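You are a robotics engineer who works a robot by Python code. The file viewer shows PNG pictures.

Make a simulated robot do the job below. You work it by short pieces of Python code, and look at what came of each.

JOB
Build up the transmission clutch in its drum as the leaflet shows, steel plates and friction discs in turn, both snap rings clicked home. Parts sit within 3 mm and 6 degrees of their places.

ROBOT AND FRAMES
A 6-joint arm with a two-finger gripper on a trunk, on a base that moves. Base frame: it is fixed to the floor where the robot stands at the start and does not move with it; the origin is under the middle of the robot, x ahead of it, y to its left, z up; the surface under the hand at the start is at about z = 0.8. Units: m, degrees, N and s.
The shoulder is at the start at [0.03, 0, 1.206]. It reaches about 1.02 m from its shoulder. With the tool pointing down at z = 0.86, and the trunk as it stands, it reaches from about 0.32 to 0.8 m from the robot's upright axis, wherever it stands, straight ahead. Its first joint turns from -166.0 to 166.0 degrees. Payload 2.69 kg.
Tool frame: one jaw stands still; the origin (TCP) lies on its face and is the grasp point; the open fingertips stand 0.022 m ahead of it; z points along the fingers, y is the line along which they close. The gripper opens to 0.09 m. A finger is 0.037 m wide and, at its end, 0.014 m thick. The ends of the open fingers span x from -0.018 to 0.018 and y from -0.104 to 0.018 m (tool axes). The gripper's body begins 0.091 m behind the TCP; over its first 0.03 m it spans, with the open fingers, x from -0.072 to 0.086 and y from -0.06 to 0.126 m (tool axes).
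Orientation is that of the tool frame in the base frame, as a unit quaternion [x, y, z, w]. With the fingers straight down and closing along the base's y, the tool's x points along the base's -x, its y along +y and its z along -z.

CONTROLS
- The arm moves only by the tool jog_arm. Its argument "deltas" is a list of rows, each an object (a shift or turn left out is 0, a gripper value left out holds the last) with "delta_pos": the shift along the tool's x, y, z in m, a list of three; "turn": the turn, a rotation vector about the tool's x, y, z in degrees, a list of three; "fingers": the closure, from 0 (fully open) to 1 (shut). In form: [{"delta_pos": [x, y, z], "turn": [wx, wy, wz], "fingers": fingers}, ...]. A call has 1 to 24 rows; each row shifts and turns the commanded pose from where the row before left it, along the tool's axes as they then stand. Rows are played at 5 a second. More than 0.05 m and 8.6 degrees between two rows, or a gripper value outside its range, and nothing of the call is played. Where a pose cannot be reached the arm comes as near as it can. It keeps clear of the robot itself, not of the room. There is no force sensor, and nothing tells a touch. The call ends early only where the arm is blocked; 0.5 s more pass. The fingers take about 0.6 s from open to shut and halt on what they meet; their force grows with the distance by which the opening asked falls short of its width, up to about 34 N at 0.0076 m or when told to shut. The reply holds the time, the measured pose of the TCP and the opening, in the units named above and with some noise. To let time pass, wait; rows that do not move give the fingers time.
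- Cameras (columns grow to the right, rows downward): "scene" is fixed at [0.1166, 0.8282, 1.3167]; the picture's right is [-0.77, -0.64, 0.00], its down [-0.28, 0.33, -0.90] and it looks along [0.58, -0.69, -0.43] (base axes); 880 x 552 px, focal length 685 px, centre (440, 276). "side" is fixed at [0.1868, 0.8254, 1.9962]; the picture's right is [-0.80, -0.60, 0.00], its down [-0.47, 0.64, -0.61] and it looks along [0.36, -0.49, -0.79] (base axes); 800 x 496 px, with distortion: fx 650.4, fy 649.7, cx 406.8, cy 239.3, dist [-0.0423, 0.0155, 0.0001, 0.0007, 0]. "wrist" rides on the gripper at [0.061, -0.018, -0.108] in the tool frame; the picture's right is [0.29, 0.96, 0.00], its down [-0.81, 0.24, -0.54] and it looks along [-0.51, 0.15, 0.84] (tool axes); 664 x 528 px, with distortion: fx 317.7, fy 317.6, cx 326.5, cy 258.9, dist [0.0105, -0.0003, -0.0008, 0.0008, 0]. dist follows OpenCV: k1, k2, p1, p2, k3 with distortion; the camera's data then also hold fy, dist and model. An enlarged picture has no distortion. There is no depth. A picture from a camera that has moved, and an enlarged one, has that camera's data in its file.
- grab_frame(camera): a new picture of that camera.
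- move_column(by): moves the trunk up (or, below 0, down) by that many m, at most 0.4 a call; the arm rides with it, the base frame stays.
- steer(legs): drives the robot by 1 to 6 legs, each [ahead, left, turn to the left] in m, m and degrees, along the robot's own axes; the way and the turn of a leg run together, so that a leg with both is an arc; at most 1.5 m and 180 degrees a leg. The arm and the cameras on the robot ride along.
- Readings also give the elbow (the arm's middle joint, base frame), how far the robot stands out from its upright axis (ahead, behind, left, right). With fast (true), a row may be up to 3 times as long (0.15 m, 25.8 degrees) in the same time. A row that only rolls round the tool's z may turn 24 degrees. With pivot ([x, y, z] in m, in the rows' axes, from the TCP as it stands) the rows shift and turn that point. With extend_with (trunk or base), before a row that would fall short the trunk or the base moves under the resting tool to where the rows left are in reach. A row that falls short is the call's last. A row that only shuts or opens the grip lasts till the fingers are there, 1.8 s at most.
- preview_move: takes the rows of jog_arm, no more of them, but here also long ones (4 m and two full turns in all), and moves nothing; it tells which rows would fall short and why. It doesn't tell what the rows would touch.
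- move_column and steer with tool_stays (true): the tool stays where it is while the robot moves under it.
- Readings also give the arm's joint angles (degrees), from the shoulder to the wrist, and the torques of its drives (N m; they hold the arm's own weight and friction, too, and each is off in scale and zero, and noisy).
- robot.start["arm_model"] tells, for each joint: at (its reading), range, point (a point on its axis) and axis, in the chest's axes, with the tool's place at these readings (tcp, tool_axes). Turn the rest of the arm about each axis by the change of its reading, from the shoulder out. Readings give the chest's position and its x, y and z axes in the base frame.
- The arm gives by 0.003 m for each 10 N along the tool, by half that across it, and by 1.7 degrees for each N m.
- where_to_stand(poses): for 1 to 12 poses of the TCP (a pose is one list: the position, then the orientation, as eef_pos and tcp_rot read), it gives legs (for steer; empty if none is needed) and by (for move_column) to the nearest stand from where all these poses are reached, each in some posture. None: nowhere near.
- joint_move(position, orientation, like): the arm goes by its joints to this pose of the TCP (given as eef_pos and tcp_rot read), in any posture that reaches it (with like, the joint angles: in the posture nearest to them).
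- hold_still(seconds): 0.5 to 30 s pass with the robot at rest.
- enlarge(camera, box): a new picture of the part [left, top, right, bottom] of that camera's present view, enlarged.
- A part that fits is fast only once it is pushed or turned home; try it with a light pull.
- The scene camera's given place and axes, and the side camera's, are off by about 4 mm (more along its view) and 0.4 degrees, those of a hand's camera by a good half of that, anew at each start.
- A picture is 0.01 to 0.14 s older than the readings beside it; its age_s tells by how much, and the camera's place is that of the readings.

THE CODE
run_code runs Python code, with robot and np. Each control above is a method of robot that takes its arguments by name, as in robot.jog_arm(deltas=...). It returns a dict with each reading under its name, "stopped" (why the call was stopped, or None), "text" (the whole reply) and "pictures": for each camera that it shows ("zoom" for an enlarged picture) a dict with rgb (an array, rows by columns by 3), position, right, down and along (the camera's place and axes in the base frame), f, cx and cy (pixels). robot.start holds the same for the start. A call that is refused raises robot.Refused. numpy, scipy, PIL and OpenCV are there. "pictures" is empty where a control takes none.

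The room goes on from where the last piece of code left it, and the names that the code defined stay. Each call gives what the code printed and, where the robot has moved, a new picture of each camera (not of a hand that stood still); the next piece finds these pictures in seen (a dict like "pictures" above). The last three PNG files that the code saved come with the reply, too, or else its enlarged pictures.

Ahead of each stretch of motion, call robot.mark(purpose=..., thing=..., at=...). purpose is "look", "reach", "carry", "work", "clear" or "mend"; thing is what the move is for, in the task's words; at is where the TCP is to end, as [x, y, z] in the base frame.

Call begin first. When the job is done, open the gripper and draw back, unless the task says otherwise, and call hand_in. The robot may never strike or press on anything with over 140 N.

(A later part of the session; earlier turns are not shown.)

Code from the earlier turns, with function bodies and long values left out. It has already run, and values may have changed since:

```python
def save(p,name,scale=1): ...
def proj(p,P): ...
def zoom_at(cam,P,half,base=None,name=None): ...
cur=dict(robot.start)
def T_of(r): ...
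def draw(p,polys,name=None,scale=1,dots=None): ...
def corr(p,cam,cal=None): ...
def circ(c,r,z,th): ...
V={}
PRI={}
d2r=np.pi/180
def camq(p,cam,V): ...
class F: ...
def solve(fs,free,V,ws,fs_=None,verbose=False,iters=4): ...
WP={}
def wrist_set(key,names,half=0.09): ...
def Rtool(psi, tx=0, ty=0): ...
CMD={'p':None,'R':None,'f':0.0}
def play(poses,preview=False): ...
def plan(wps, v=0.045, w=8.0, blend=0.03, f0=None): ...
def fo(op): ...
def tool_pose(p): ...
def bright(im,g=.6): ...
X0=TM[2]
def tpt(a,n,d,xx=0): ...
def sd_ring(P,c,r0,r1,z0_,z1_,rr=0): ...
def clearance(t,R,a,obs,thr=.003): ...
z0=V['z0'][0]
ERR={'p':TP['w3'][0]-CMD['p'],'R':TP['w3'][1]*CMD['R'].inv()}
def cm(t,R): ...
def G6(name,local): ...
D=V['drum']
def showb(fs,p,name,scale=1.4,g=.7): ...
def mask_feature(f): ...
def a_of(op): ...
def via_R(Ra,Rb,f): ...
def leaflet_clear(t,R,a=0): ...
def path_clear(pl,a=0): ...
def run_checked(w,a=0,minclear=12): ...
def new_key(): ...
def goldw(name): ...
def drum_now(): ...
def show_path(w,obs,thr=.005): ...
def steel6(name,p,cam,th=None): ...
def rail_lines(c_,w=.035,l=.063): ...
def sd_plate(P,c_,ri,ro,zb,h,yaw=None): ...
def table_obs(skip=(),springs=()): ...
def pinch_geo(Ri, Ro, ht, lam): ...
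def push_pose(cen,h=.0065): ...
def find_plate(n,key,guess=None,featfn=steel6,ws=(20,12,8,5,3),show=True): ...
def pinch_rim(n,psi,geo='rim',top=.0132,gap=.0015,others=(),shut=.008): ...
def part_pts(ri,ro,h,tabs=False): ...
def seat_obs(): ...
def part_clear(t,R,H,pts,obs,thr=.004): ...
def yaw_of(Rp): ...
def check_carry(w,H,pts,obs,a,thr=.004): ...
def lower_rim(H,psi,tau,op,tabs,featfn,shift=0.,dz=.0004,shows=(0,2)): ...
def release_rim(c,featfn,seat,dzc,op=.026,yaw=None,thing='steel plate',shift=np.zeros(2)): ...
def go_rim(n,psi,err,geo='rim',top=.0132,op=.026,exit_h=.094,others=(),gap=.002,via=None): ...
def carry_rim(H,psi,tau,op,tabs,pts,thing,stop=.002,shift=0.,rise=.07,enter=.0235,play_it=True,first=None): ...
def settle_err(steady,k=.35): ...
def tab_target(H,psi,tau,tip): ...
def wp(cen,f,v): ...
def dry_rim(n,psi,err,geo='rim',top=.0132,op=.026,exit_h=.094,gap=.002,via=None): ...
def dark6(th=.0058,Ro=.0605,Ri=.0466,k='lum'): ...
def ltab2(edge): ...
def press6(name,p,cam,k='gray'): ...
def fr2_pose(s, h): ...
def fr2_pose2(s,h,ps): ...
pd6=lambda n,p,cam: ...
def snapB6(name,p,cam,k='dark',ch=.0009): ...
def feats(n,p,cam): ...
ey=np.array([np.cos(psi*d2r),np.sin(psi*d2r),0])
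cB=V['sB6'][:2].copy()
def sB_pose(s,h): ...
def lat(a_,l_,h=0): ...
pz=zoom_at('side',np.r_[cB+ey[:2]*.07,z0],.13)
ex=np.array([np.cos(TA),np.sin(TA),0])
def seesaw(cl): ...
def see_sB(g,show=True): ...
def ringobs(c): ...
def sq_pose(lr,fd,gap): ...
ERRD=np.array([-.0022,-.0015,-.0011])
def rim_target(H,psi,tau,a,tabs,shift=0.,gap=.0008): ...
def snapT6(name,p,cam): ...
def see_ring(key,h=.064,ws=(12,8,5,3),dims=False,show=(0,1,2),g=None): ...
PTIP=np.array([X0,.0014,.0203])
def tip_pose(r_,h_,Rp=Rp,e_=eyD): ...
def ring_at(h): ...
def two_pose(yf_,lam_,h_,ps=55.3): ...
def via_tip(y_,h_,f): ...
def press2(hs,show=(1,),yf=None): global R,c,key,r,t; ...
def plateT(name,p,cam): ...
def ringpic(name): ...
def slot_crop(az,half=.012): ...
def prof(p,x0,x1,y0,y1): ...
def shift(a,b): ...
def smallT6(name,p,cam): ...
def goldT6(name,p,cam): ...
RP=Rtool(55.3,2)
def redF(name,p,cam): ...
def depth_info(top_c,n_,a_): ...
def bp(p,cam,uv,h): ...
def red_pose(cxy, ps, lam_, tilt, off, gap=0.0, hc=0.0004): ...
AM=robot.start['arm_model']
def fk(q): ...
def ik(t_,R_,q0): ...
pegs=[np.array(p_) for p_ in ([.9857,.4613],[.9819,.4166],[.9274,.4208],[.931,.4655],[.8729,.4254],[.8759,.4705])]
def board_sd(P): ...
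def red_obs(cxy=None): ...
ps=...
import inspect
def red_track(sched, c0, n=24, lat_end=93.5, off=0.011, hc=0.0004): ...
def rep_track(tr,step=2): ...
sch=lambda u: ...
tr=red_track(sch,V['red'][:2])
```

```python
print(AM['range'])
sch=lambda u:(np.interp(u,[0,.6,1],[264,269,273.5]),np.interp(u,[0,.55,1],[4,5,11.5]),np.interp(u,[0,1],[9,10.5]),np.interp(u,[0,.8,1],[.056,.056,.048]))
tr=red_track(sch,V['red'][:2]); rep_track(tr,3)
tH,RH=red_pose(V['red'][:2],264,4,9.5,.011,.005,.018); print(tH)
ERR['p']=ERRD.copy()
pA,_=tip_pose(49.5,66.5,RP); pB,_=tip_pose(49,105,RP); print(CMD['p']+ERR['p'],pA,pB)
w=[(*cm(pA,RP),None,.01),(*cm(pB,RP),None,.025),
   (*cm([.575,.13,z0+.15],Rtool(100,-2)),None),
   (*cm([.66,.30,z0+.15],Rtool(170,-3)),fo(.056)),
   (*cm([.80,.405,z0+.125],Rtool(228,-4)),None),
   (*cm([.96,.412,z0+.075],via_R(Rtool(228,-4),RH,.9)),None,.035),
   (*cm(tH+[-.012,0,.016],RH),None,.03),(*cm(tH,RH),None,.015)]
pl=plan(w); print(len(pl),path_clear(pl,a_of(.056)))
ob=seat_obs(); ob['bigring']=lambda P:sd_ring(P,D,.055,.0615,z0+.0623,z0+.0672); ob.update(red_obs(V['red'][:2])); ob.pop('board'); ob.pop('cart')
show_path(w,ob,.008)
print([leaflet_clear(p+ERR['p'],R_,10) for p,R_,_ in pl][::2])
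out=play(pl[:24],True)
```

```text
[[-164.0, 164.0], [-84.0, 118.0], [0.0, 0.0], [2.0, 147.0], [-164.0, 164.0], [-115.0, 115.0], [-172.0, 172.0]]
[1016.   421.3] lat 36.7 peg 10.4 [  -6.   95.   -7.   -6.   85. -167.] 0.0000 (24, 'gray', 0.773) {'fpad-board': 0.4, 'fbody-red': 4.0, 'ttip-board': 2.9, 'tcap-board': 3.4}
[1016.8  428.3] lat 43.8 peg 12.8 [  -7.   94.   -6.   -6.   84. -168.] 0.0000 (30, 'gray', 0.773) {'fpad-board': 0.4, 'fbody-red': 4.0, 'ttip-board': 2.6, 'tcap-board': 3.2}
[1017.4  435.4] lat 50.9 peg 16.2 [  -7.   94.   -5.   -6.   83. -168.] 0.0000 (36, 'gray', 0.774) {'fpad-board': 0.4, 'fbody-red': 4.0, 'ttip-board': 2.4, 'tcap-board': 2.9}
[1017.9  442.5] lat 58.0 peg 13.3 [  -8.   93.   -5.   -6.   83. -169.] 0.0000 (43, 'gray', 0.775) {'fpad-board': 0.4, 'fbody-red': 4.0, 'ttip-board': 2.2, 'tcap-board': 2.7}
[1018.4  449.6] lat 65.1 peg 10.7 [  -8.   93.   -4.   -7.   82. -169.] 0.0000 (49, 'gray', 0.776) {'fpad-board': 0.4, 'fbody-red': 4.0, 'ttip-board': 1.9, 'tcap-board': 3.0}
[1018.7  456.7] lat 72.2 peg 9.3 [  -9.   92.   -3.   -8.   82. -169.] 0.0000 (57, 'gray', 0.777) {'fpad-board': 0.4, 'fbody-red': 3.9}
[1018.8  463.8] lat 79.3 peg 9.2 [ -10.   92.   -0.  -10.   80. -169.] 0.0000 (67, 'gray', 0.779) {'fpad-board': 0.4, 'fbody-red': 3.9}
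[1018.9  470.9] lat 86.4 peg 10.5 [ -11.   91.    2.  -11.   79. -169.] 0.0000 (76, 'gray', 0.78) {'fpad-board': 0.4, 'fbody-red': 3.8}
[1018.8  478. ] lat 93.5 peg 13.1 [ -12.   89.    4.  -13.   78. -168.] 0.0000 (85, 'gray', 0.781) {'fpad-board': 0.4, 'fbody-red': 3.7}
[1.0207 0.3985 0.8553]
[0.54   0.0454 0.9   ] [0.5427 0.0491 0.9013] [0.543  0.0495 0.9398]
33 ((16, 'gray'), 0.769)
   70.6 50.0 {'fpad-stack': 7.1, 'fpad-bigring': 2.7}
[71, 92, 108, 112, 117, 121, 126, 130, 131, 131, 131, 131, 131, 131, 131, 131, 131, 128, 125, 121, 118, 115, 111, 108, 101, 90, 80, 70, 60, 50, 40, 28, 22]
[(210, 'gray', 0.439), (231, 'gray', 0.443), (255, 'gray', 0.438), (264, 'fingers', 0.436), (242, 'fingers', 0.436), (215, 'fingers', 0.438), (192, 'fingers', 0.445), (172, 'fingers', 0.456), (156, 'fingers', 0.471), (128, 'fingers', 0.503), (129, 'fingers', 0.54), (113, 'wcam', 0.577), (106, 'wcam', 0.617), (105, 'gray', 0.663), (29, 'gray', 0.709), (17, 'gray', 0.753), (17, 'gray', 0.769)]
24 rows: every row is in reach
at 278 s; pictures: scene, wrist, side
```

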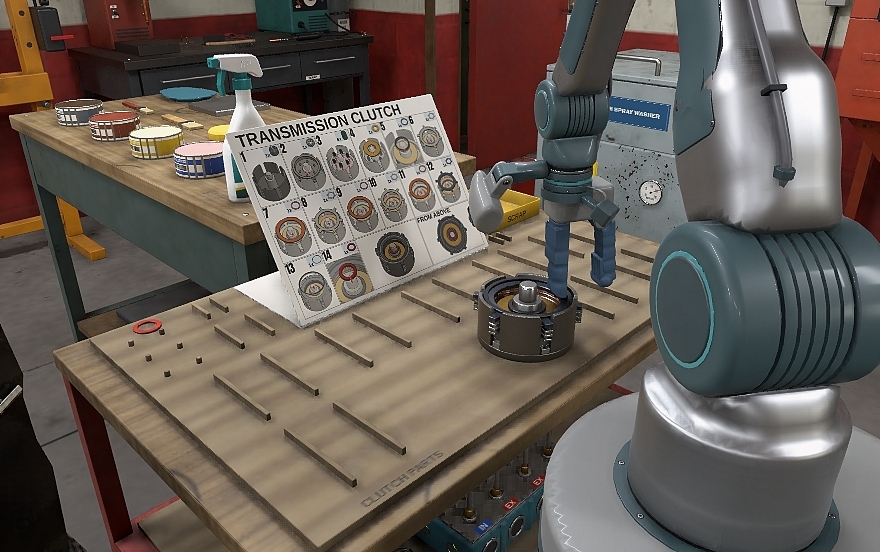

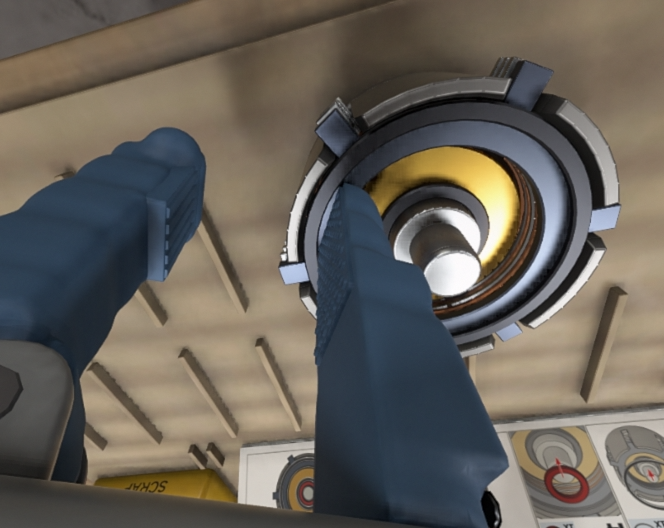

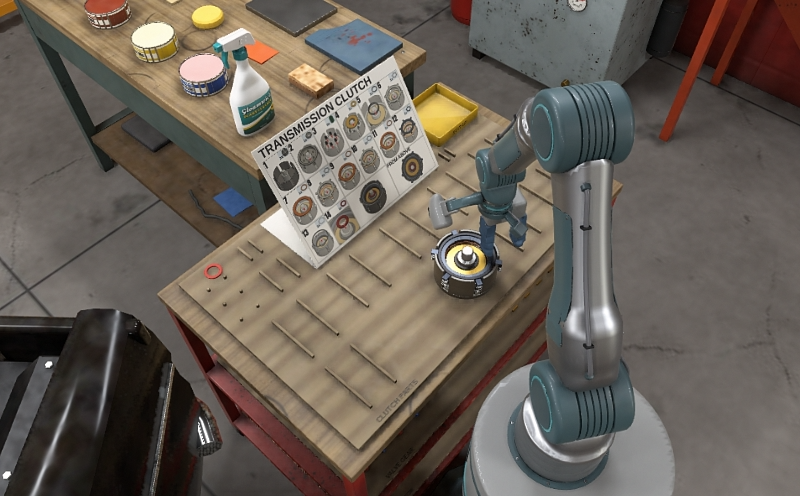

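```python
def rep_track(tr,step=2):
    q=np.array([-6,72,40,-5,65,-160.])
    for c,t_,R_,op in tr[::step]:
        q,res=ik(*cm(t_,R_),q); cl=clearance(t_,R_,a_of(op),red_obs(c),.004); cl={k:v for k,v in cl.items() if not k.startswith(('fpad-red','fbody-red','tcap'))}
        print((c*1000).round(1),'lat %.1f'%((c-cB)@ey[:2]*1000),'peg %.1f'%(min(np.hypot(*(c-np.array(p_)[:2])) for p_ in pegs)*1000-24),q.round(1),'%.4f'%res,leaflet_clear(t_,R_,a_of(op)),cl)
sch=lambda u:(np.interp(u,[0,.6,1],[265,270.5,275]),np.interp(u,[0,.55,1],[4,5,11.5]),np.interp(u,[0,1],[9.5,11]),np.interp(u,[0,.8,1],[.056,.056,.048]))
tr=red_track(sch,V['red'][:2]); rep_track(tr,3)
tH,RH=red_pose(V['red'][:2],264.5,4,9.5,.011,.003,.018)
w=[(*cm(pA,RP),None,.0035),(*cm(pB,RP),None,.025),
   (*cm([.575,.13,z0+.15],Rtool(100,-2)),None),
   (*cm([.66,.31,z0+.15],Rtool(170,-3)),fo(.056)),
   (*cm([.80,.425,z0+.125],Rtool(228,-4)),None),
   (*cm([.96,.428,z0+.075],via_R(Rtool(228,-4),RH,.9)),None,.035),
   (*cm(tH+[-.012,.008,.016],RH),None,.03),(*cm(tH,RH),None,.015)]
pl=plan(w); print(len(pl),path_clear(pl,a_of(.056))); show_path(w,ob,.008)
print([leaflet_clear(p+ERR['p'],R_,10)[0] for p,R_,_ in pl])
out=play(pl[1::2]+[pl[-1]]+[(*cm(t_,R_),None) for c,t_,R_,op in tr[::6]],True)
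```

```text
[1016.   421.3] lat 36.7 peg 10.4 [  -6.2   76.6   30.1   -6.3   65.  -166.6] 0.0000 (22, 'gray', 0.77) {'fpad-board': 0.4, 'ttip-board': 2.9}
[1016.6  428.3] lat 43.8 peg 12.7 [  -6.7   76.9   29.5   -6.5   65.1 -167.1] 0.0000 (29, 'gray', 0.771) {'fpad-board': 0.4, 'ttip-board': 2.7}
[1017.2  435.4] lat 50.9 peg 16.0 [  -7.3   77.2   28.9   -6.7   65.2 -167.7] 0.0000 (35, 'gray', 0.772) {'fpad-board': 0.4, 'ttip-board': 2.4}
[1017.5  442.5] lat 58.0 peg 13.0 [  -7.8   77.5   28.4   -6.8   65.2 -168.2] 0.0000 (41, 'gray', 0.772) {'fpad-board': 0.4, 'ttip-board': 2.2}
[1017.8  449.6] lat 65.1 peg 10.2 [  -8.4   77.7   27.9   -7.    65.3 -168.7] 0.0000 (47, 'gray', 0.773) {'fpad-board': 0.4, 'ttip-board': 2.0}
[1017.9  456.7] lat 72.2 peg 8.5 [  -9.2   78.3   26.8   -8.2   65.8 -168.6] 0.0000 (56, 'gray', 0.774) {'fpad-board': 0.4}
[1017.9  463.8] lat 79.3 peg 8.3 [ -10.3   79.1   25.3  -10.1   66.6 -168.3] 0.0000 (65, 'gray', 0.775) {'fpad-board': 0.4}
[1017.8  471. ] lat 86.4 peg 9.5 [ -11.3   79.9   23.9  -11.9   67.3 -168. ] 0.0000 (75, 'gray', 0.776) {'fpad-board': 0.4}
[1017.5  478.1] lat 93.5 peg 12.0 [ -12.4   80.6   22.6  -13.8   68.  -167.7] 0.0000 (84, 'gray', 0.777) {'fpad-board': 0.4}
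34 ((19, 'gray'), 0.77)
   66.5 50.0 {'fpad-stack': 3.0, 'fpad-bigring': -0.7, 'fbody-bigring': 4.8}
   72.4 50.0 {'fpad-bigring': 4.7}
[67, 72, 95, 108, 113, 117, 122, 126, 130, 131, 131, 131, 131, 131, 131, 131, 131, 131, 128, 124, 121, 118, 114, 111, 107, 99, 89, 79, 68, 58, 48, 39, 28, 22]
[209, 211, 221, 232, 243, 256, 265, 264, 254, 240, 227, 214, 202, 191, 181, 172, 164, 156, 141, 133, 133, 139, 127, 127, 127, 121, 119, 105, 66, 40, 34, 26, 20, 19]
23 rows: every row is in reach
at 278 s; pictures: scene, wrist, side
```

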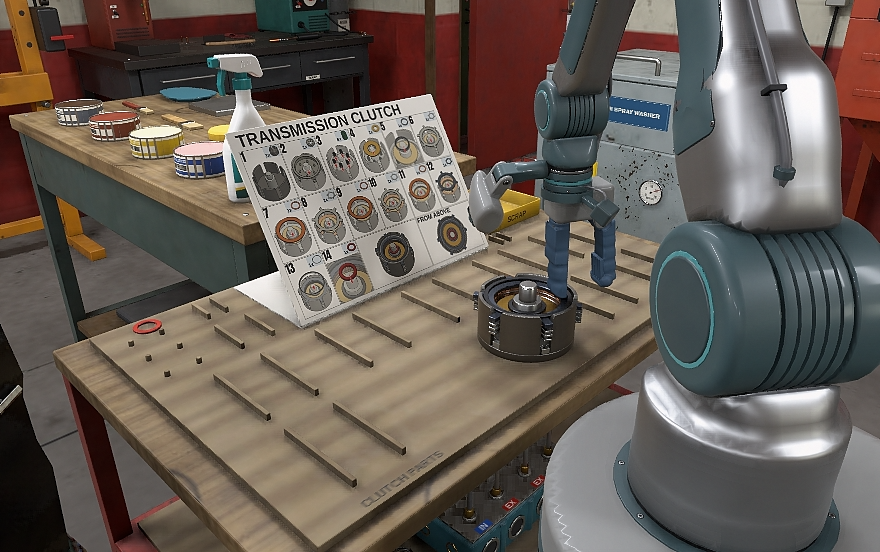

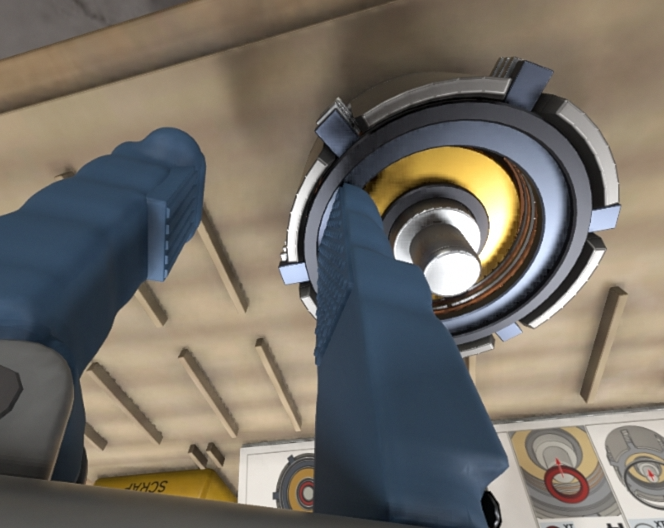

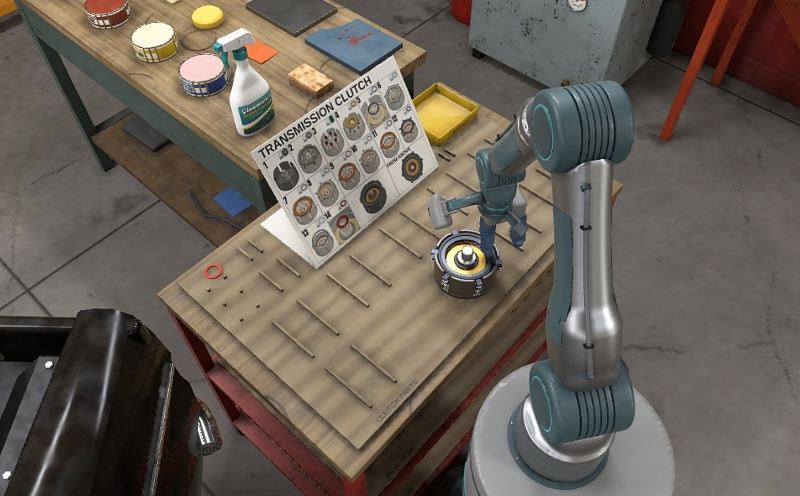

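```python
robot.mark(purpose='clear',thing='big snap ring',at=[float(v) for v in pl[9][0]])
r=play(pl[:10]); print(r['text'][:300])
if not r['stopped'] and 'short' not in r['text']:
    out=play(pl[10:],True)
    if 'every row' in out:
        robot.mark(purpose='reach',thing='red ring',at=[float(v) for v in tH])
        r=play(pl[10:]); print(r['text'][:300])
```

```text
t=281.0 stop None [0.5812, 0.1479, 0.9635] [-0.149, 0.989, 0.018, -0.004] open 0.0504 base [0.1838, 0.3449, -0.1] chest [0.1887, 0.3418, 1.0861]
   err mm [-4.5 -1.6 -2.1] deg [ 0.    0.05 -0.23] q [28.7, 15.9, 0.0, 124.3, 2.1, 41.5, -47.7] tau [2.17, -17.17, -0.38, -7.03, 0.03, 0.11, -0.13]
clock: 281.0
eef_pos: [0.5812, 0.1479, 0.9635]
tcp_rot: [-0.149, 0.989, 0.018, -0.004]
opening: 0.0504
joint angles: [28.7, 15.9, 0.0, 124.3, 2.1, 41.5, -47.7]
joint torques: [2.17, -17.17, -0.38, -7.03, 0.03, 0.11, -0.13]
elbow: [0.3465, 0.2703, 1.4643]
joints allow a turn about the tool's z of: [2
24 rows: every row is in reach
t=287.0 stop None [1.0212, 0.3989, 0.8547] [0.995, -0.05, 0.081, 0.038] open 0.0553 base [0.1838, 0.3448, -0.1] chest [0.1922, 0.3436, 1.0855]
   err mm [-2.1 -3.1 -1.7] deg [ 0.09 -0.04 -0.29] q [-5.8, 72.1, 0.0, 36.3, -6.5, 63.0, -166.0] tau [1.82, -37.03, -0.06, -9.73, -0.2, -0.25, -0.14]
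clock: 287.0
eef_pos: [1.0212, 0.3989, 0.8547]
tcp_rot: [0.995, -0.05, 0.081, 0.038]
opening: 0.0553
joint angles: [-5.8, 72.1, 0.0, 36.3, -6.5, 63.0, -166.0]
joint torques: [1.82, -37.03, -0.06, -9.73, -0.2, -0.25, -0.14]
elbow: [0.6121, 0.3827, 1.1719]
joints allow a turn about the tool's z of: [3
at 287 s; pictures: scene, wrist, side
```

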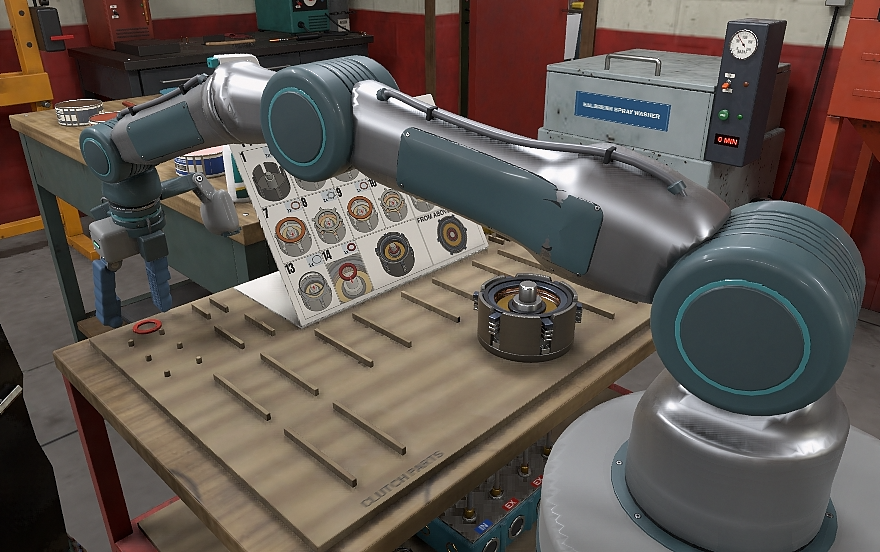

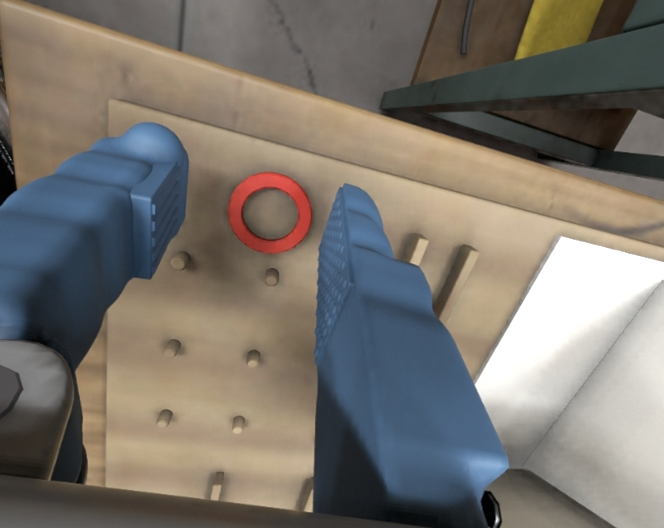

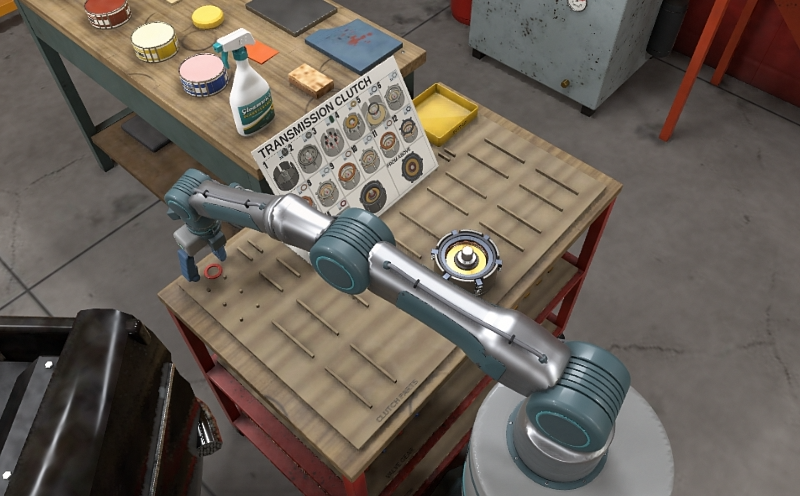

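```python
key=new_key(); W=WP[key]
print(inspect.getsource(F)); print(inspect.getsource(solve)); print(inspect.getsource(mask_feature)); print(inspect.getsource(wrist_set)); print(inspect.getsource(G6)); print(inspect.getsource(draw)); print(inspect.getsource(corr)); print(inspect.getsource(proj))
pz=zoom_at('wrist',np.r_[V['red'][:2]+[-.015,.03],z0],.075,base=W['full']); pz['pk']=key; save(pz,'z1.png')
ps=zoom_at('scene',np.r_[V['red'][:2]+[0,.02],z0+.015],.07); save(ps,'z2.png')
```

```text
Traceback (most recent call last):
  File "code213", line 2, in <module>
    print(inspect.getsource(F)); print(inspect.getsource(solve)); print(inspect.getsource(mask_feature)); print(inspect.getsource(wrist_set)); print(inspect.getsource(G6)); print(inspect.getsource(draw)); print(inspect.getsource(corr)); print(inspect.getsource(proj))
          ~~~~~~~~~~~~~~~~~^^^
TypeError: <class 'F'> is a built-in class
at 287 s; pictures: none, as the robot has not moved
```

```python
pz=zoom_at('wrist',np.r_[V['red'][:2]+[-.015,.03],z0],.075,base=W['full']); pz['pk']=key; save(pz,'z1.png')
ps=zoom_at('scene',np.r_[V['red'][:2]+[0,.02],z0+.015],.07); save(ps,'z2.png')
```

```text
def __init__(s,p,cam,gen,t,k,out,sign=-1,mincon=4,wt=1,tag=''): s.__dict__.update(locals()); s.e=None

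at 287 s; pictures: z1.png, z2.png
```

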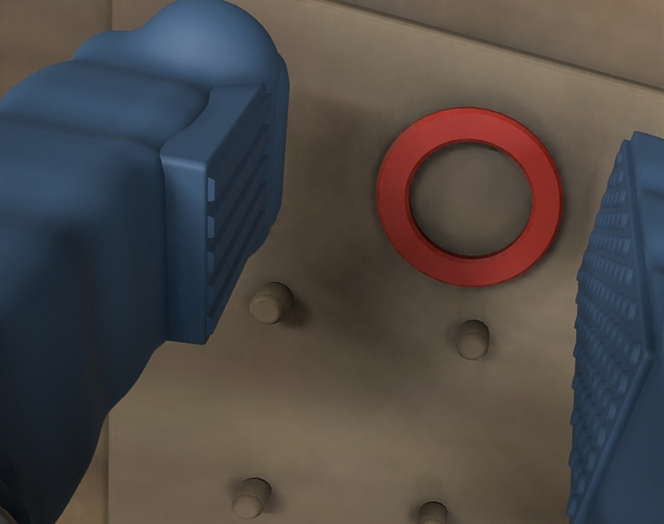

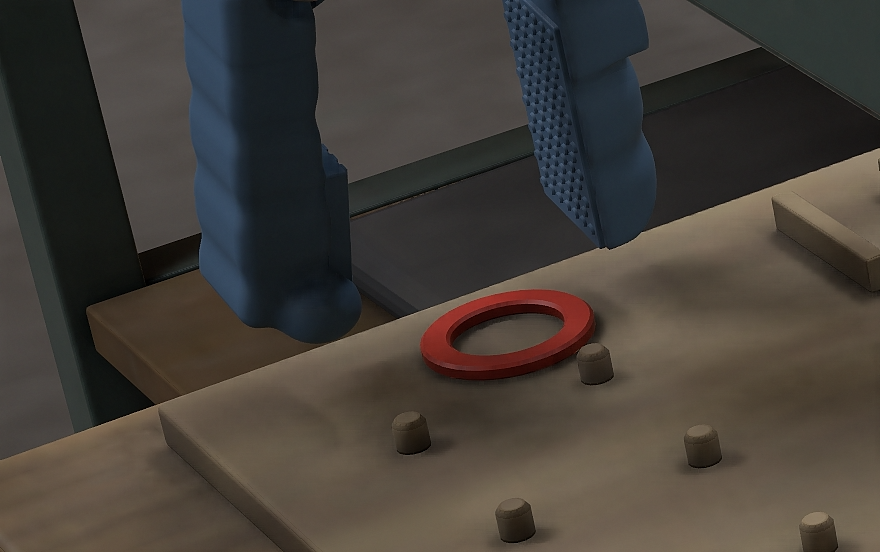

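```python
def red_loc(key,fix=True,pri=.002,show='z1.png'):
    W=WP[key]; V[key][:]=0; PRI[key]=(np.zeros(6),np.array([.08*d2r]*3+[pri]*3))
    p=zoom_at('wrist',V['rR'][:3],.04,base=W['full']); p['pk']=key; W['red']=p
    fs=redF('rR',p,'wrist'); sg=solve(fs,[key],V,(30,16,8,5,4)); print('corr',(V[key][3:]*1000).round(2),'sig',(sg[key][3:]*1000).round(2),[(f.tag,int(f.ok.sum()),round(float(np.median(np.abs(f.res(V)))),2),round(float(np.mean(f.res(V))),2)) for f in fs])
    showb(fs,p,show,1.3); t,R=tool_pose(W['full']); return t,R
def over_fingers(t,R,a,p,cam,name,extra=(),scale=1.5):
    q=camq(p,cam,V); q=dict(q); q['rgb']=bright(p['rgb'],.6)
    pad=np.array([[-.0184,.0014,-.02],[-.0184,.0014,.0203],[.0184,.0014,.0203],[.0184,.0014,-.02]])+[X0,0,0]
    c=tpt(a,.0012,.0948); th=np.linspace(0,2*np.pi,40); polys=[(t+R.apply(pad),'yellow')]
    for sx in(-1,1):
        cc=t+R.apply(c+[sx*.0136,0,0]); polys.append((cc+.0057*(np.outer(np.cos(th),q['right'])+np.outer(np.sin(th),q['down'])),'cyan'))
    draw(q,polys+list(extra),name,scale)
def edge_poly(lat=.109,al=.447): return np.array([np.r_[cB+a_*ex[:2]+l_*ey[:2],z0] for a_,l_ in((.30,lat),(al,lat),(al,-.02))])
def low_corner(t,R): return min((t+R.apply(PTIP+[sx*.0184,0,0]))[2] for sx in(-1,1))-z0
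t,R=red_loc(key); print(t,'minus cmd',(t-CMD['p'])*1000,'rot',(R*CMD['R'].inv()).as_rotvec()/d2r,'low corner',low_corner(t,R)*1000)
th=np.linspace(0,2*np.pi,60); ext=[(edge_poly(),'lime'),(circ(V['rR'],.0193,z0+.0036,th),'white')]+[(circ(p_,.0025,z0+.0085,th),'white') for p_ in pegs]
over_fingers(t,R,a_of(cur['opening']),ps,'scene','z2.png',ext)
over_fingers(t,R,a_of(cur['opening']),W['full'],'wrist','z3.png',ext,2)
```

```text
corr [-1.33  1.14  1.46] sig [0.22 0.23 0.25] [('ro', 120, 0.25, 0.15), ('ri', 120, 0.27, 0.35)]
[1.0199 0.3994 0.8536] minus cmd [-3.4083 -2.6007 -2.8113] rot [ 0.0677  0.0934 -0.3579] low corner 16.32048701729838
at 287 s; pictures: z1.png, z2.png, z3.png
```

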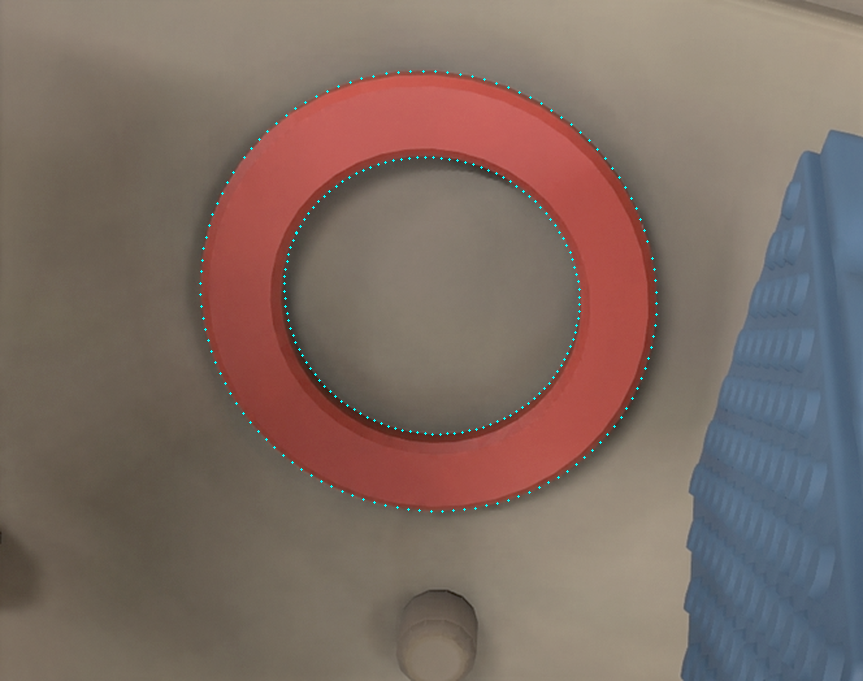

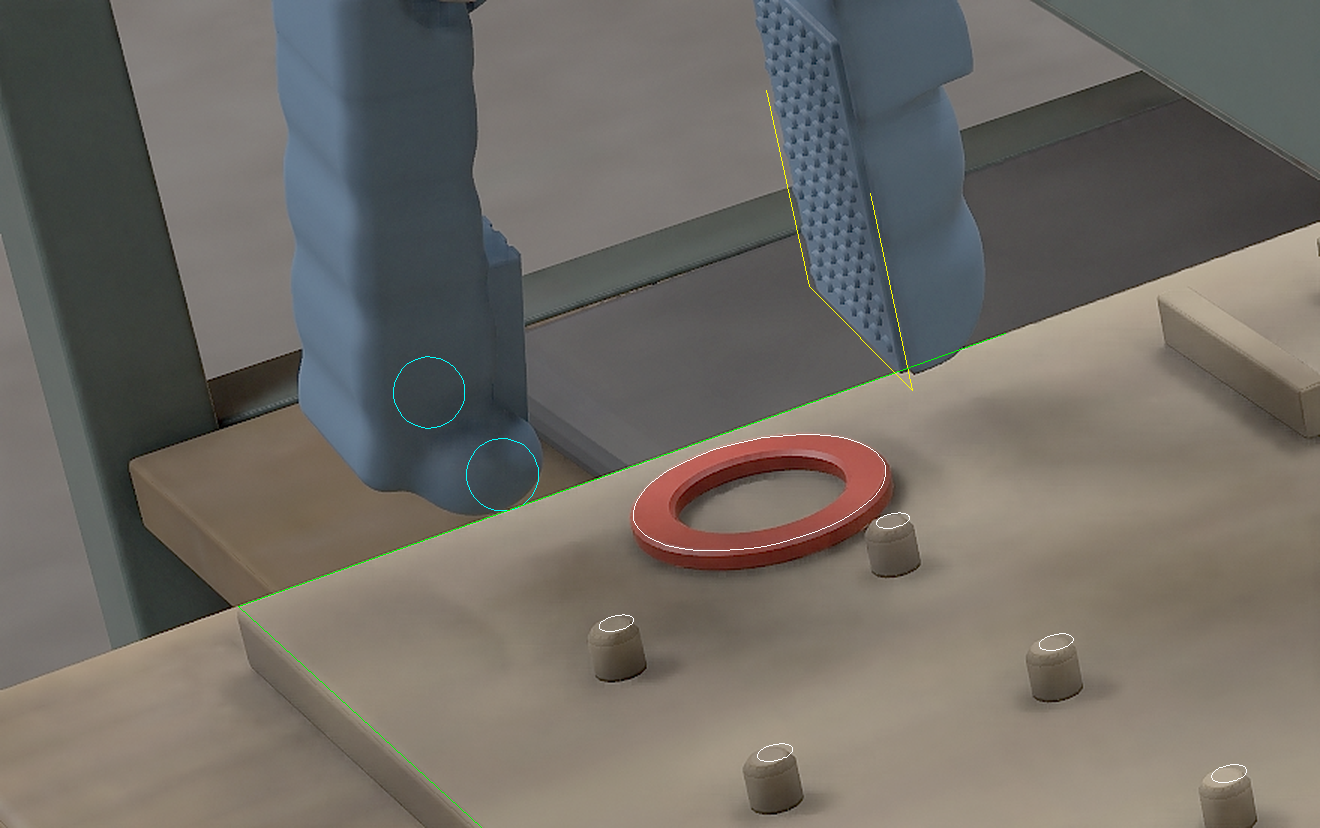

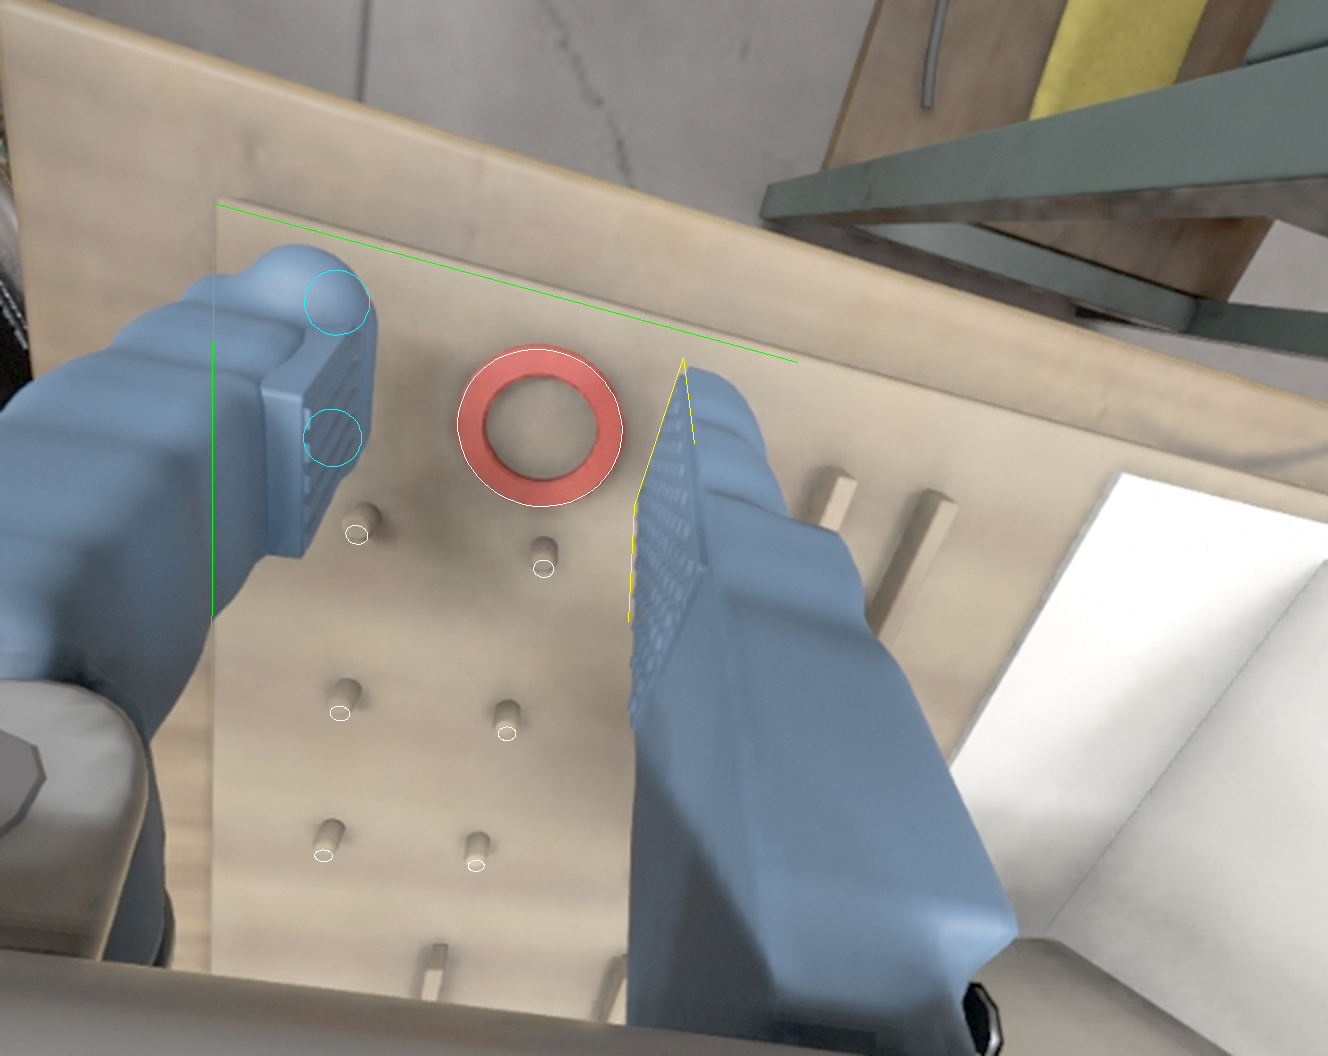

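```python
print(V['tR']*1000)
ERR['p']=t-CMD['p']; ERR['R']=R*CMD['R'].inv(); ERR['p'][2]=-.0025
t0_,R0_=red_pose(V['rR'][:2],265,4,9.5,.011,.002,.0008)
w=[(*cm(t0_+[0,0,.004],R0_),None,.008),(*cm(t0_,R0_),None,.003)]
show_path(w,red_obs(V['rR'][:2]),.004)
robot.mark(purpose='reach',thing='red ring',at=[float(v) for v in t0_])
r=run_checked(w,a_of(.056))
key=new_key(); t,R=red_loc(key); print('minus cmd',(t-CMD['p'])*1000,'rot',(R*CMD['R'].inv()).as_rotvec()/d2r,'low corner',low_corner(t,R)*1000,'by reading',low_corner(*T_of(cur))*1000)
ps=zoom_at('scene',np.r_[V['red'][:2]+[0,-.005],z0+.008],.03); q=dict(ps); q['rgb']=bright(ps['rgb'],.6); draw(q,[],'z2.png',1.4)
over_fingers(t,R,a_of(cur['opening']),ps,'scene','z3.png',ext)
```

```text
[19.8786 13.0471  3.6262  0.7128]
   11.8 56.0 {'fpad-red': 4.0}
   8.0 56.0 {'fpad-board': 2.2, 'fpad-red': 2.1}
   6.6 56.0 {'fpad-board': 0.8, 'fpad-red': 2.0, 'ttip-board': 3.2, 'tcap-board': 3.8}
[19, 12, 8, 7]
leaflet ((18, 'gray'), 0.767)
4 rows: every row is in reach
t=288.0 stop None [1.0231, 0.4003, 0.8376] [0.995, -0.046, 0.08, 0.039] open 0.0553 base [0.1838, 0.3448, -0.1] chest [0.1924, 0.3437, 1.0855]
   err mm [-1.7 -3.8 -3. ] deg [-0.    0.23 -0.33] q [-5.9, 74.3, 0.0, 34.2, -6.4, 63.0, -166.4] tau [1.69, -37.77, -0.08, -9.35, -0.31, -0.31, -0.08]
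corr [-0.14  0.53  0.9 ] sig [0.21 0.21 0.23] [('ro', 120, 0.25, 0.21), ('ri', 120, 0.47, 0.43)]
minus cmd [-2.5139 -2.552  -2.4213] rot [-0.0291  0.2819 -0.3986] low corner 0.928861713500706 by reading 0.3253314830606868
at 288 s; pictures: scene, wrist, side, z1.png, z2.png, z3.png
```

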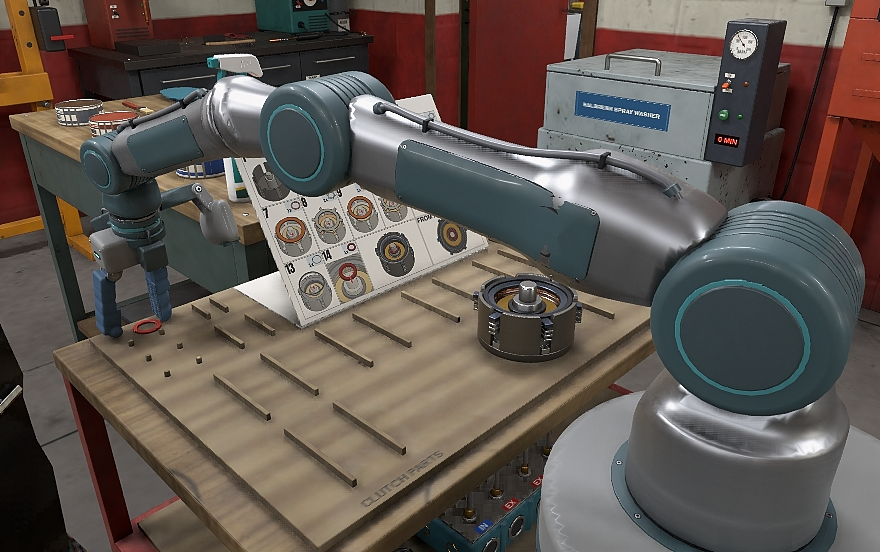

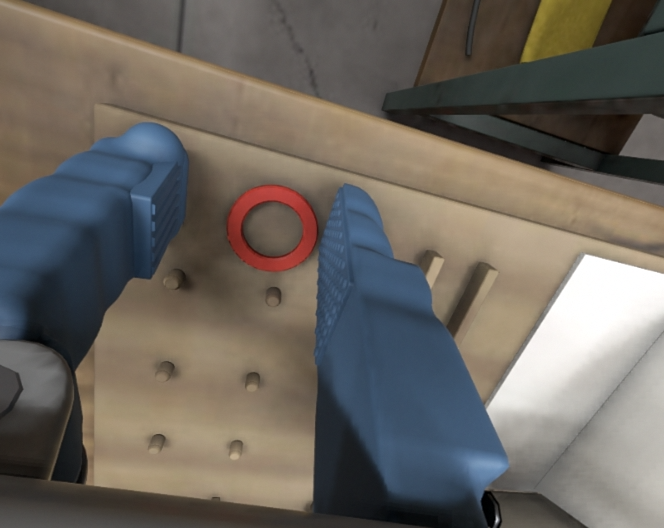

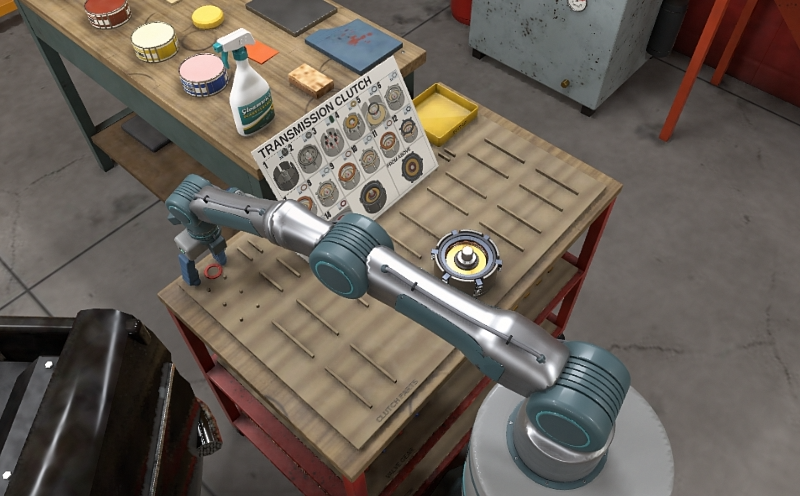

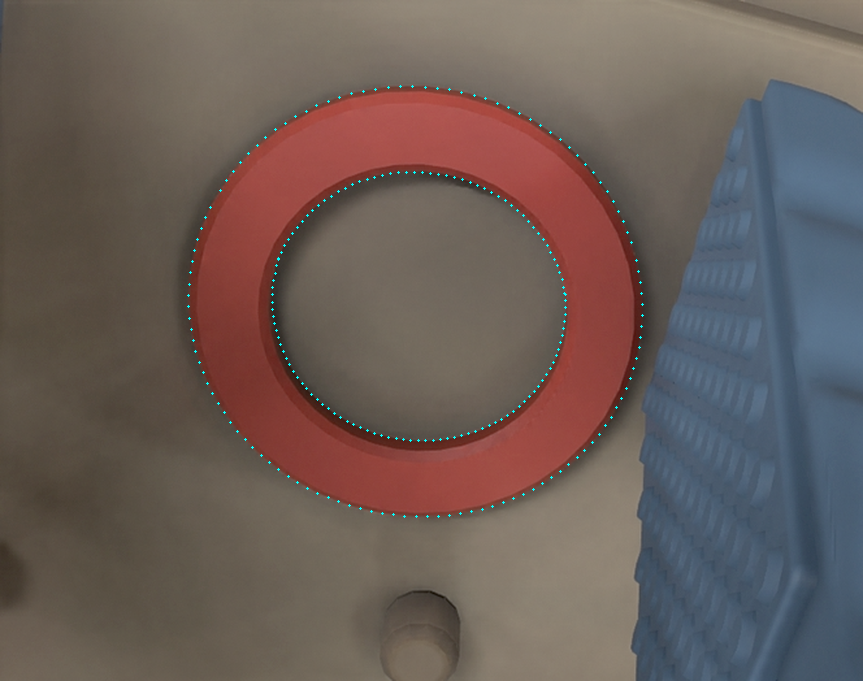

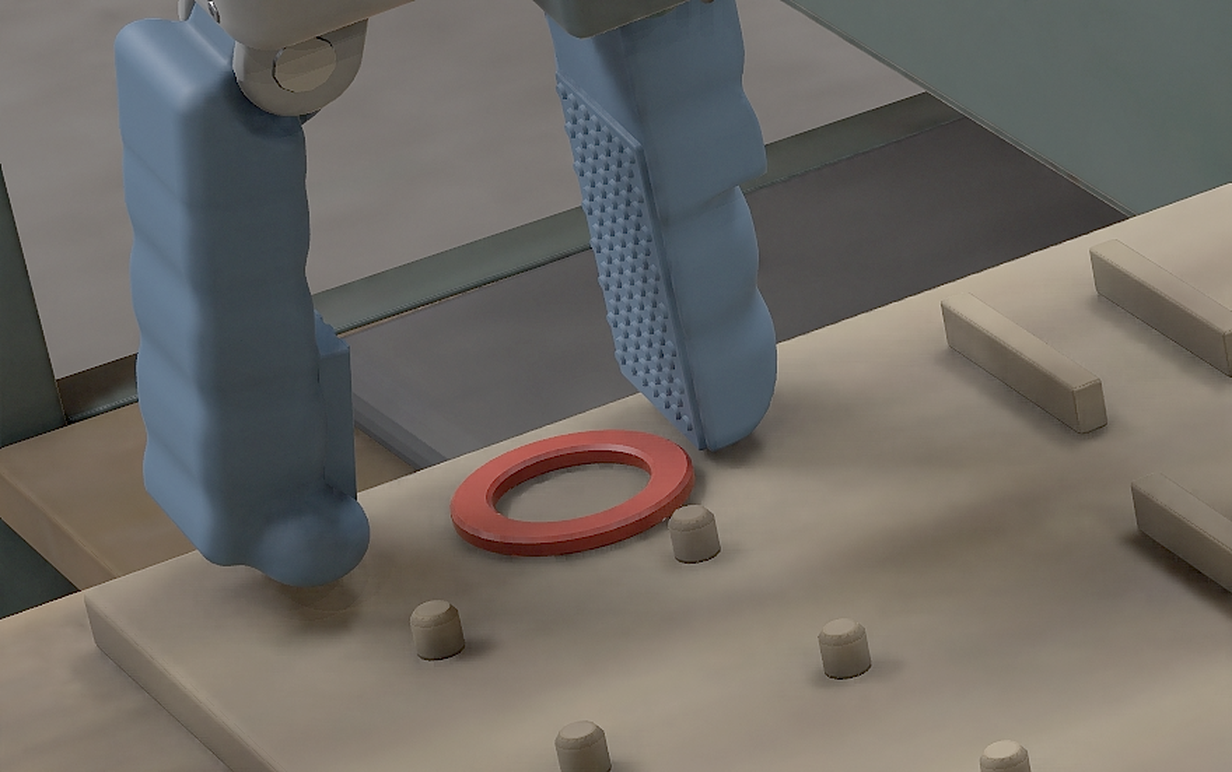

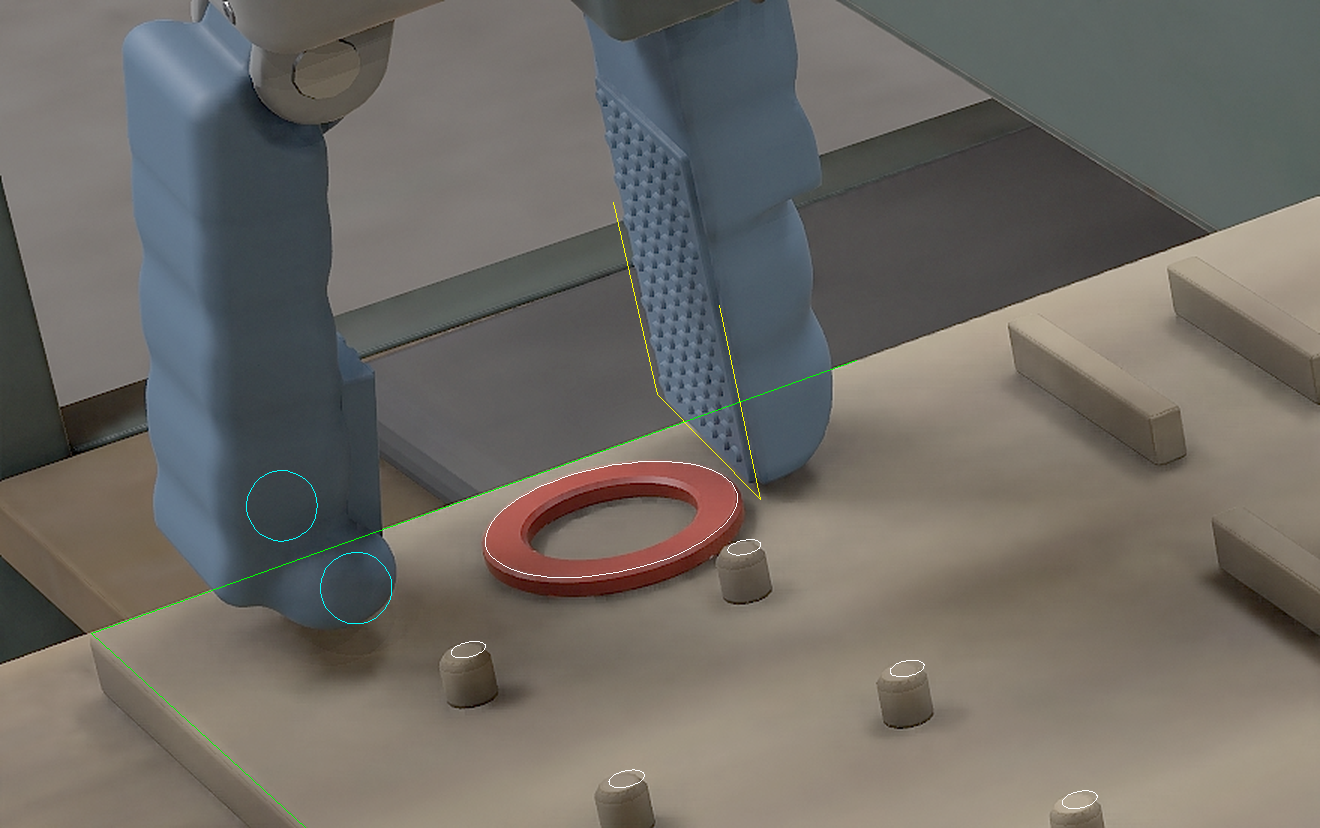

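```python
ERR['p']=t-CMD['p']; ERR['R']=R*CMD['R'].inv()
def pinch_geo(t_,R_,cxy,zb=None):
    zb=z0 if zb is None else zb
    xs=np.linspace(-.0136,.0136,273)[:,None]*[1,0,0]
    def gap(op):
        A=t_+R_.apply(tpt(a_of(op),.0012,.0948)+xs); d=sd_ring(A,cxy,.013,.02,zb,zb+.0036)-.0057; i=d.argmin(); return d[i],A[i],xs[i,0]
    from scipy.optimize import brentq
    op=brentq(lambda o:gap(o)[0],.034,.06); _,A,xx=gap(op)
    th=np.linspace(0,2*np.pi,720); T=R_.inv().apply(circ(cxy,.02,zb+.0036,th)-t_); i=T[:,1].argmax()
    return dict(op=round(op,4),thumb_h=round((A[2]-zb)*1000,2),thumb_x=round(xx*1000,1),pad_gap=round((.0014-T[i,1])*1000,2),pad_x=round(T[i,0]*1000,1),overlap=round((.0203-T[i,2])*1000,2))
for lam in(10.5,11.5,12.5):
  for off in(.011,.0125):
    t_,R_=red_pose([1.0175,.4796],275,lam,11,off,0,.0002); print(lam,off,pinch_geo(t_,R_,[1.0175,.4796]),leaflet_clear(t_,R_)[2],clearance(t_,R_,a_of(.037),red_obs(),.006))
```

```text
10.5 0.011 {'op': 0.0375, 'thumb_h': np.float64(3.94), 'thumb_x': np.float64(-11.0), 'pad_gap': np.float64(-0.37), 'pad_x': np.float64(-10.9), 'overlap': np.float64(2.1)} 0.774 {'fpad-board': 0.2, 'ttip-board': 5.2}
10.5 0.0125 {'op': 0.0375, 'thumb_h': np.float64(3.69), 'thumb_x': np.float64(-12.3), 'pad_gap': np.float64(-0.43), 'pad_x': np.float64(-12.4), 'overlap': np.float64(2.38)} 0.776 {'fpad-board': 0.2, 'ttip-board': 5.5}
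11.5 0.011 {'op': 0.0375, 'thumb_h': np.float64(3.18), 'thumb_x': np.float64(-10.9), 'pad_gap': np.float64(-0.41), 'pad_x': np.float64(-10.9), 'overlap': np.float64(2.09)} 0.775 {'fpad-board': 0.2, 'ttip-board': 5.1}
11.5 0.0125 {'op': 0.0375, 'thumb_h': np.float64(2.9), 'thumb_x': np.float64(-12.4), 'pad_gap': np.float64(-0.47), 'pad_x': np.float64(-12.4), 'overlap': np.float64(2.37)} 0.776 {'fpad-board': 0.2, 'ttip-board': 5.3}
12.5 0.011 {'op': 0.0374, 'thumb_h': np.float64(2.37), 'thumb_x': np.float64(-11.1), 'pad_gap': np.float64(-0.45), 'pad_x': np.float64(-11.1), 'overlap': np.float64(2.12)} 0.776 {'fpad-board': 0.2, 'tpad-board': 5.9, 'ttip-board': 4.9}
12.5 0.0125 {'op': 0.0374, 'thumb_h': np.float64(2.08), 'thumb_x': np.float64(-12.6), 'pad_gap': np.float64(-0.51), 'pad_x': np.float64(-12.6), 'overlap': np.float64(2.4)} 0.777 {'fpad-board': 0.2, 'ttip-board': 5.2}
at 288 s; pictures: none, as the robot has not moved
```

```python
sch=lambda u:(np.interp(u,[0,.6,1],[265,270.5,275]),np.interp(u,[0,.5,1],[4,4.5,12.7]),np.interp(u,[0,1],[9.5,11]),np.interp(u,[0,.7,1],[.056,.056,.044]))
tr=red_track(sch,V['rR'][:2],n=12,lat_end=94.7,off=.0113,hc=.0003); rep_track(tr,1)
pl=[(*cm(t_,R_),fo(op)) for c,t_,R_,op in tr]
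# ease out at the end
pl=pl[:-1]+[(pl[-2][0]*.25+pl[-1][0]*.75,via_R(pl[-2][1],pl[-1][1],.75),pl[-1][2]),pl[-1]]
print([round(np.linalg.norm(a[0]-b[0])*1000,1) for a,b in zip(pl,[(CMD['p'],)]+pl[:-1])])
out=play(pl,True)
```

```text
[1016.   421.2] lat 36.7 peg 10.5 [  -6.2   76.3   30.7   -6.3   64.4 -166.5] 0.0000 (22, 'gray', 0.768) {'fpad-board': 0.3, 'ttip-board': 2.8}
[1016.5  426.1] lat 41.5 peg 11.9 [  -6.6   76.5   30.2   -6.4   64.5 -166.9] 0.0000 (26, 'gray', 0.769) {'fpad-board': 0.3, 'ttip-board': 2.7}
[1016.9  430.9] lat 46.4 peg 13.8 [  -6.9   76.7   29.8   -6.4   64.6 -167.3] 0.0000 (31, 'gray', 0.769) {'fpad-board': 0.3, 'ttip-board': 2.6}
[1017.3  435.7] lat 51.2 peg 16.2 [  -7.3   76.9   29.5   -6.5   64.6 -167.7] 0.0000 (35, 'gray', 0.77) {'fpad-board': 0.3, 'ttip-board': 2.6}
[1017.6  440.5] lat 56.0 peg 14.1 [  -7.7   77.1   29.1   -6.5   64.6 -168.1] 0.0000 (39, 'gray', 0.77) {'fpad-board': 0.3, 'ttip-board': 2.5}
[1017.8  445.3] lat 60.9 peg 11.9 [  -8.    77.2   28.8   -6.5   64.6 -168.5] 0.0000 (43, 'gray', 0.77) {'fpad-board': 0.3, 'ttip-board': 2.4}
[1018.   450.2] lat 65.7 peg 10.1 [  -8.4   77.3   28.5   -6.6   64.6 -168.9] 0.0000 (47, 'gray', 0.77) {'fpad-board': 0.3, 'ttip-board': 2.4}
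[1018.1  455. ] lat 70.5 peg 9.0 [  -9.1   78.    27.3   -8.1   65.3 -168.3] 0.0000 (54, 'gray', 0.772) {'fpad-board': 0.3, 'ttip-board': 3.0}
[1018.1  459.9] lat 75.4 peg 8.5 [  -9.9   78.6   26.1   -9.5   66.1 -167.9] 0.0000 (61, 'gray', 0.773) {'fpad-board': 0.3}
[1018.1  464.7] lat 80.2 peg 8.6 [ -10.7   79.3   24.9  -10.9   66.8 -167.6] 0.0000 (68, 'gray', 0.774) {'fpad-board': 0.3}
[1018.1  469.6] lat 85.0 peg 9.4 [ -11.4   80.    23.6  -12.3   67.5 -167.3] 0.0000 (74, 'gray', 0.775) {'fpad-board': 0.3}
[1018.   474.4] lat 89.9 peg 10.9 [ -12.2   80.7   22.3  -13.7   68.2 -167.1] 0.0000 (81, 'gray', 0.776) {'fpad-board': 0.3}
[1017.8  479.3] lat 94.7 peg 12.8 [ -12.9   81.4   21.   -15.1   68.9 -166.9] 0.0000 (87, 'gray', 0.776) {'fpad-board': 0.3}
[np.float64(2.0), np.float64(5.0), np.float64(5.0), np.float64(5.0), np.float64(5.0), np.float64(5.0), np.float64(5.0), np.float64(5.4), np.float64(5.4), np.float64(5.5), np.float64(5.5), np.float64(5.5), np.float64(4.1), np.float64(1.4)]
14 rows: every row is in reach
at 288 s; pictures: scene, wrist, side
```

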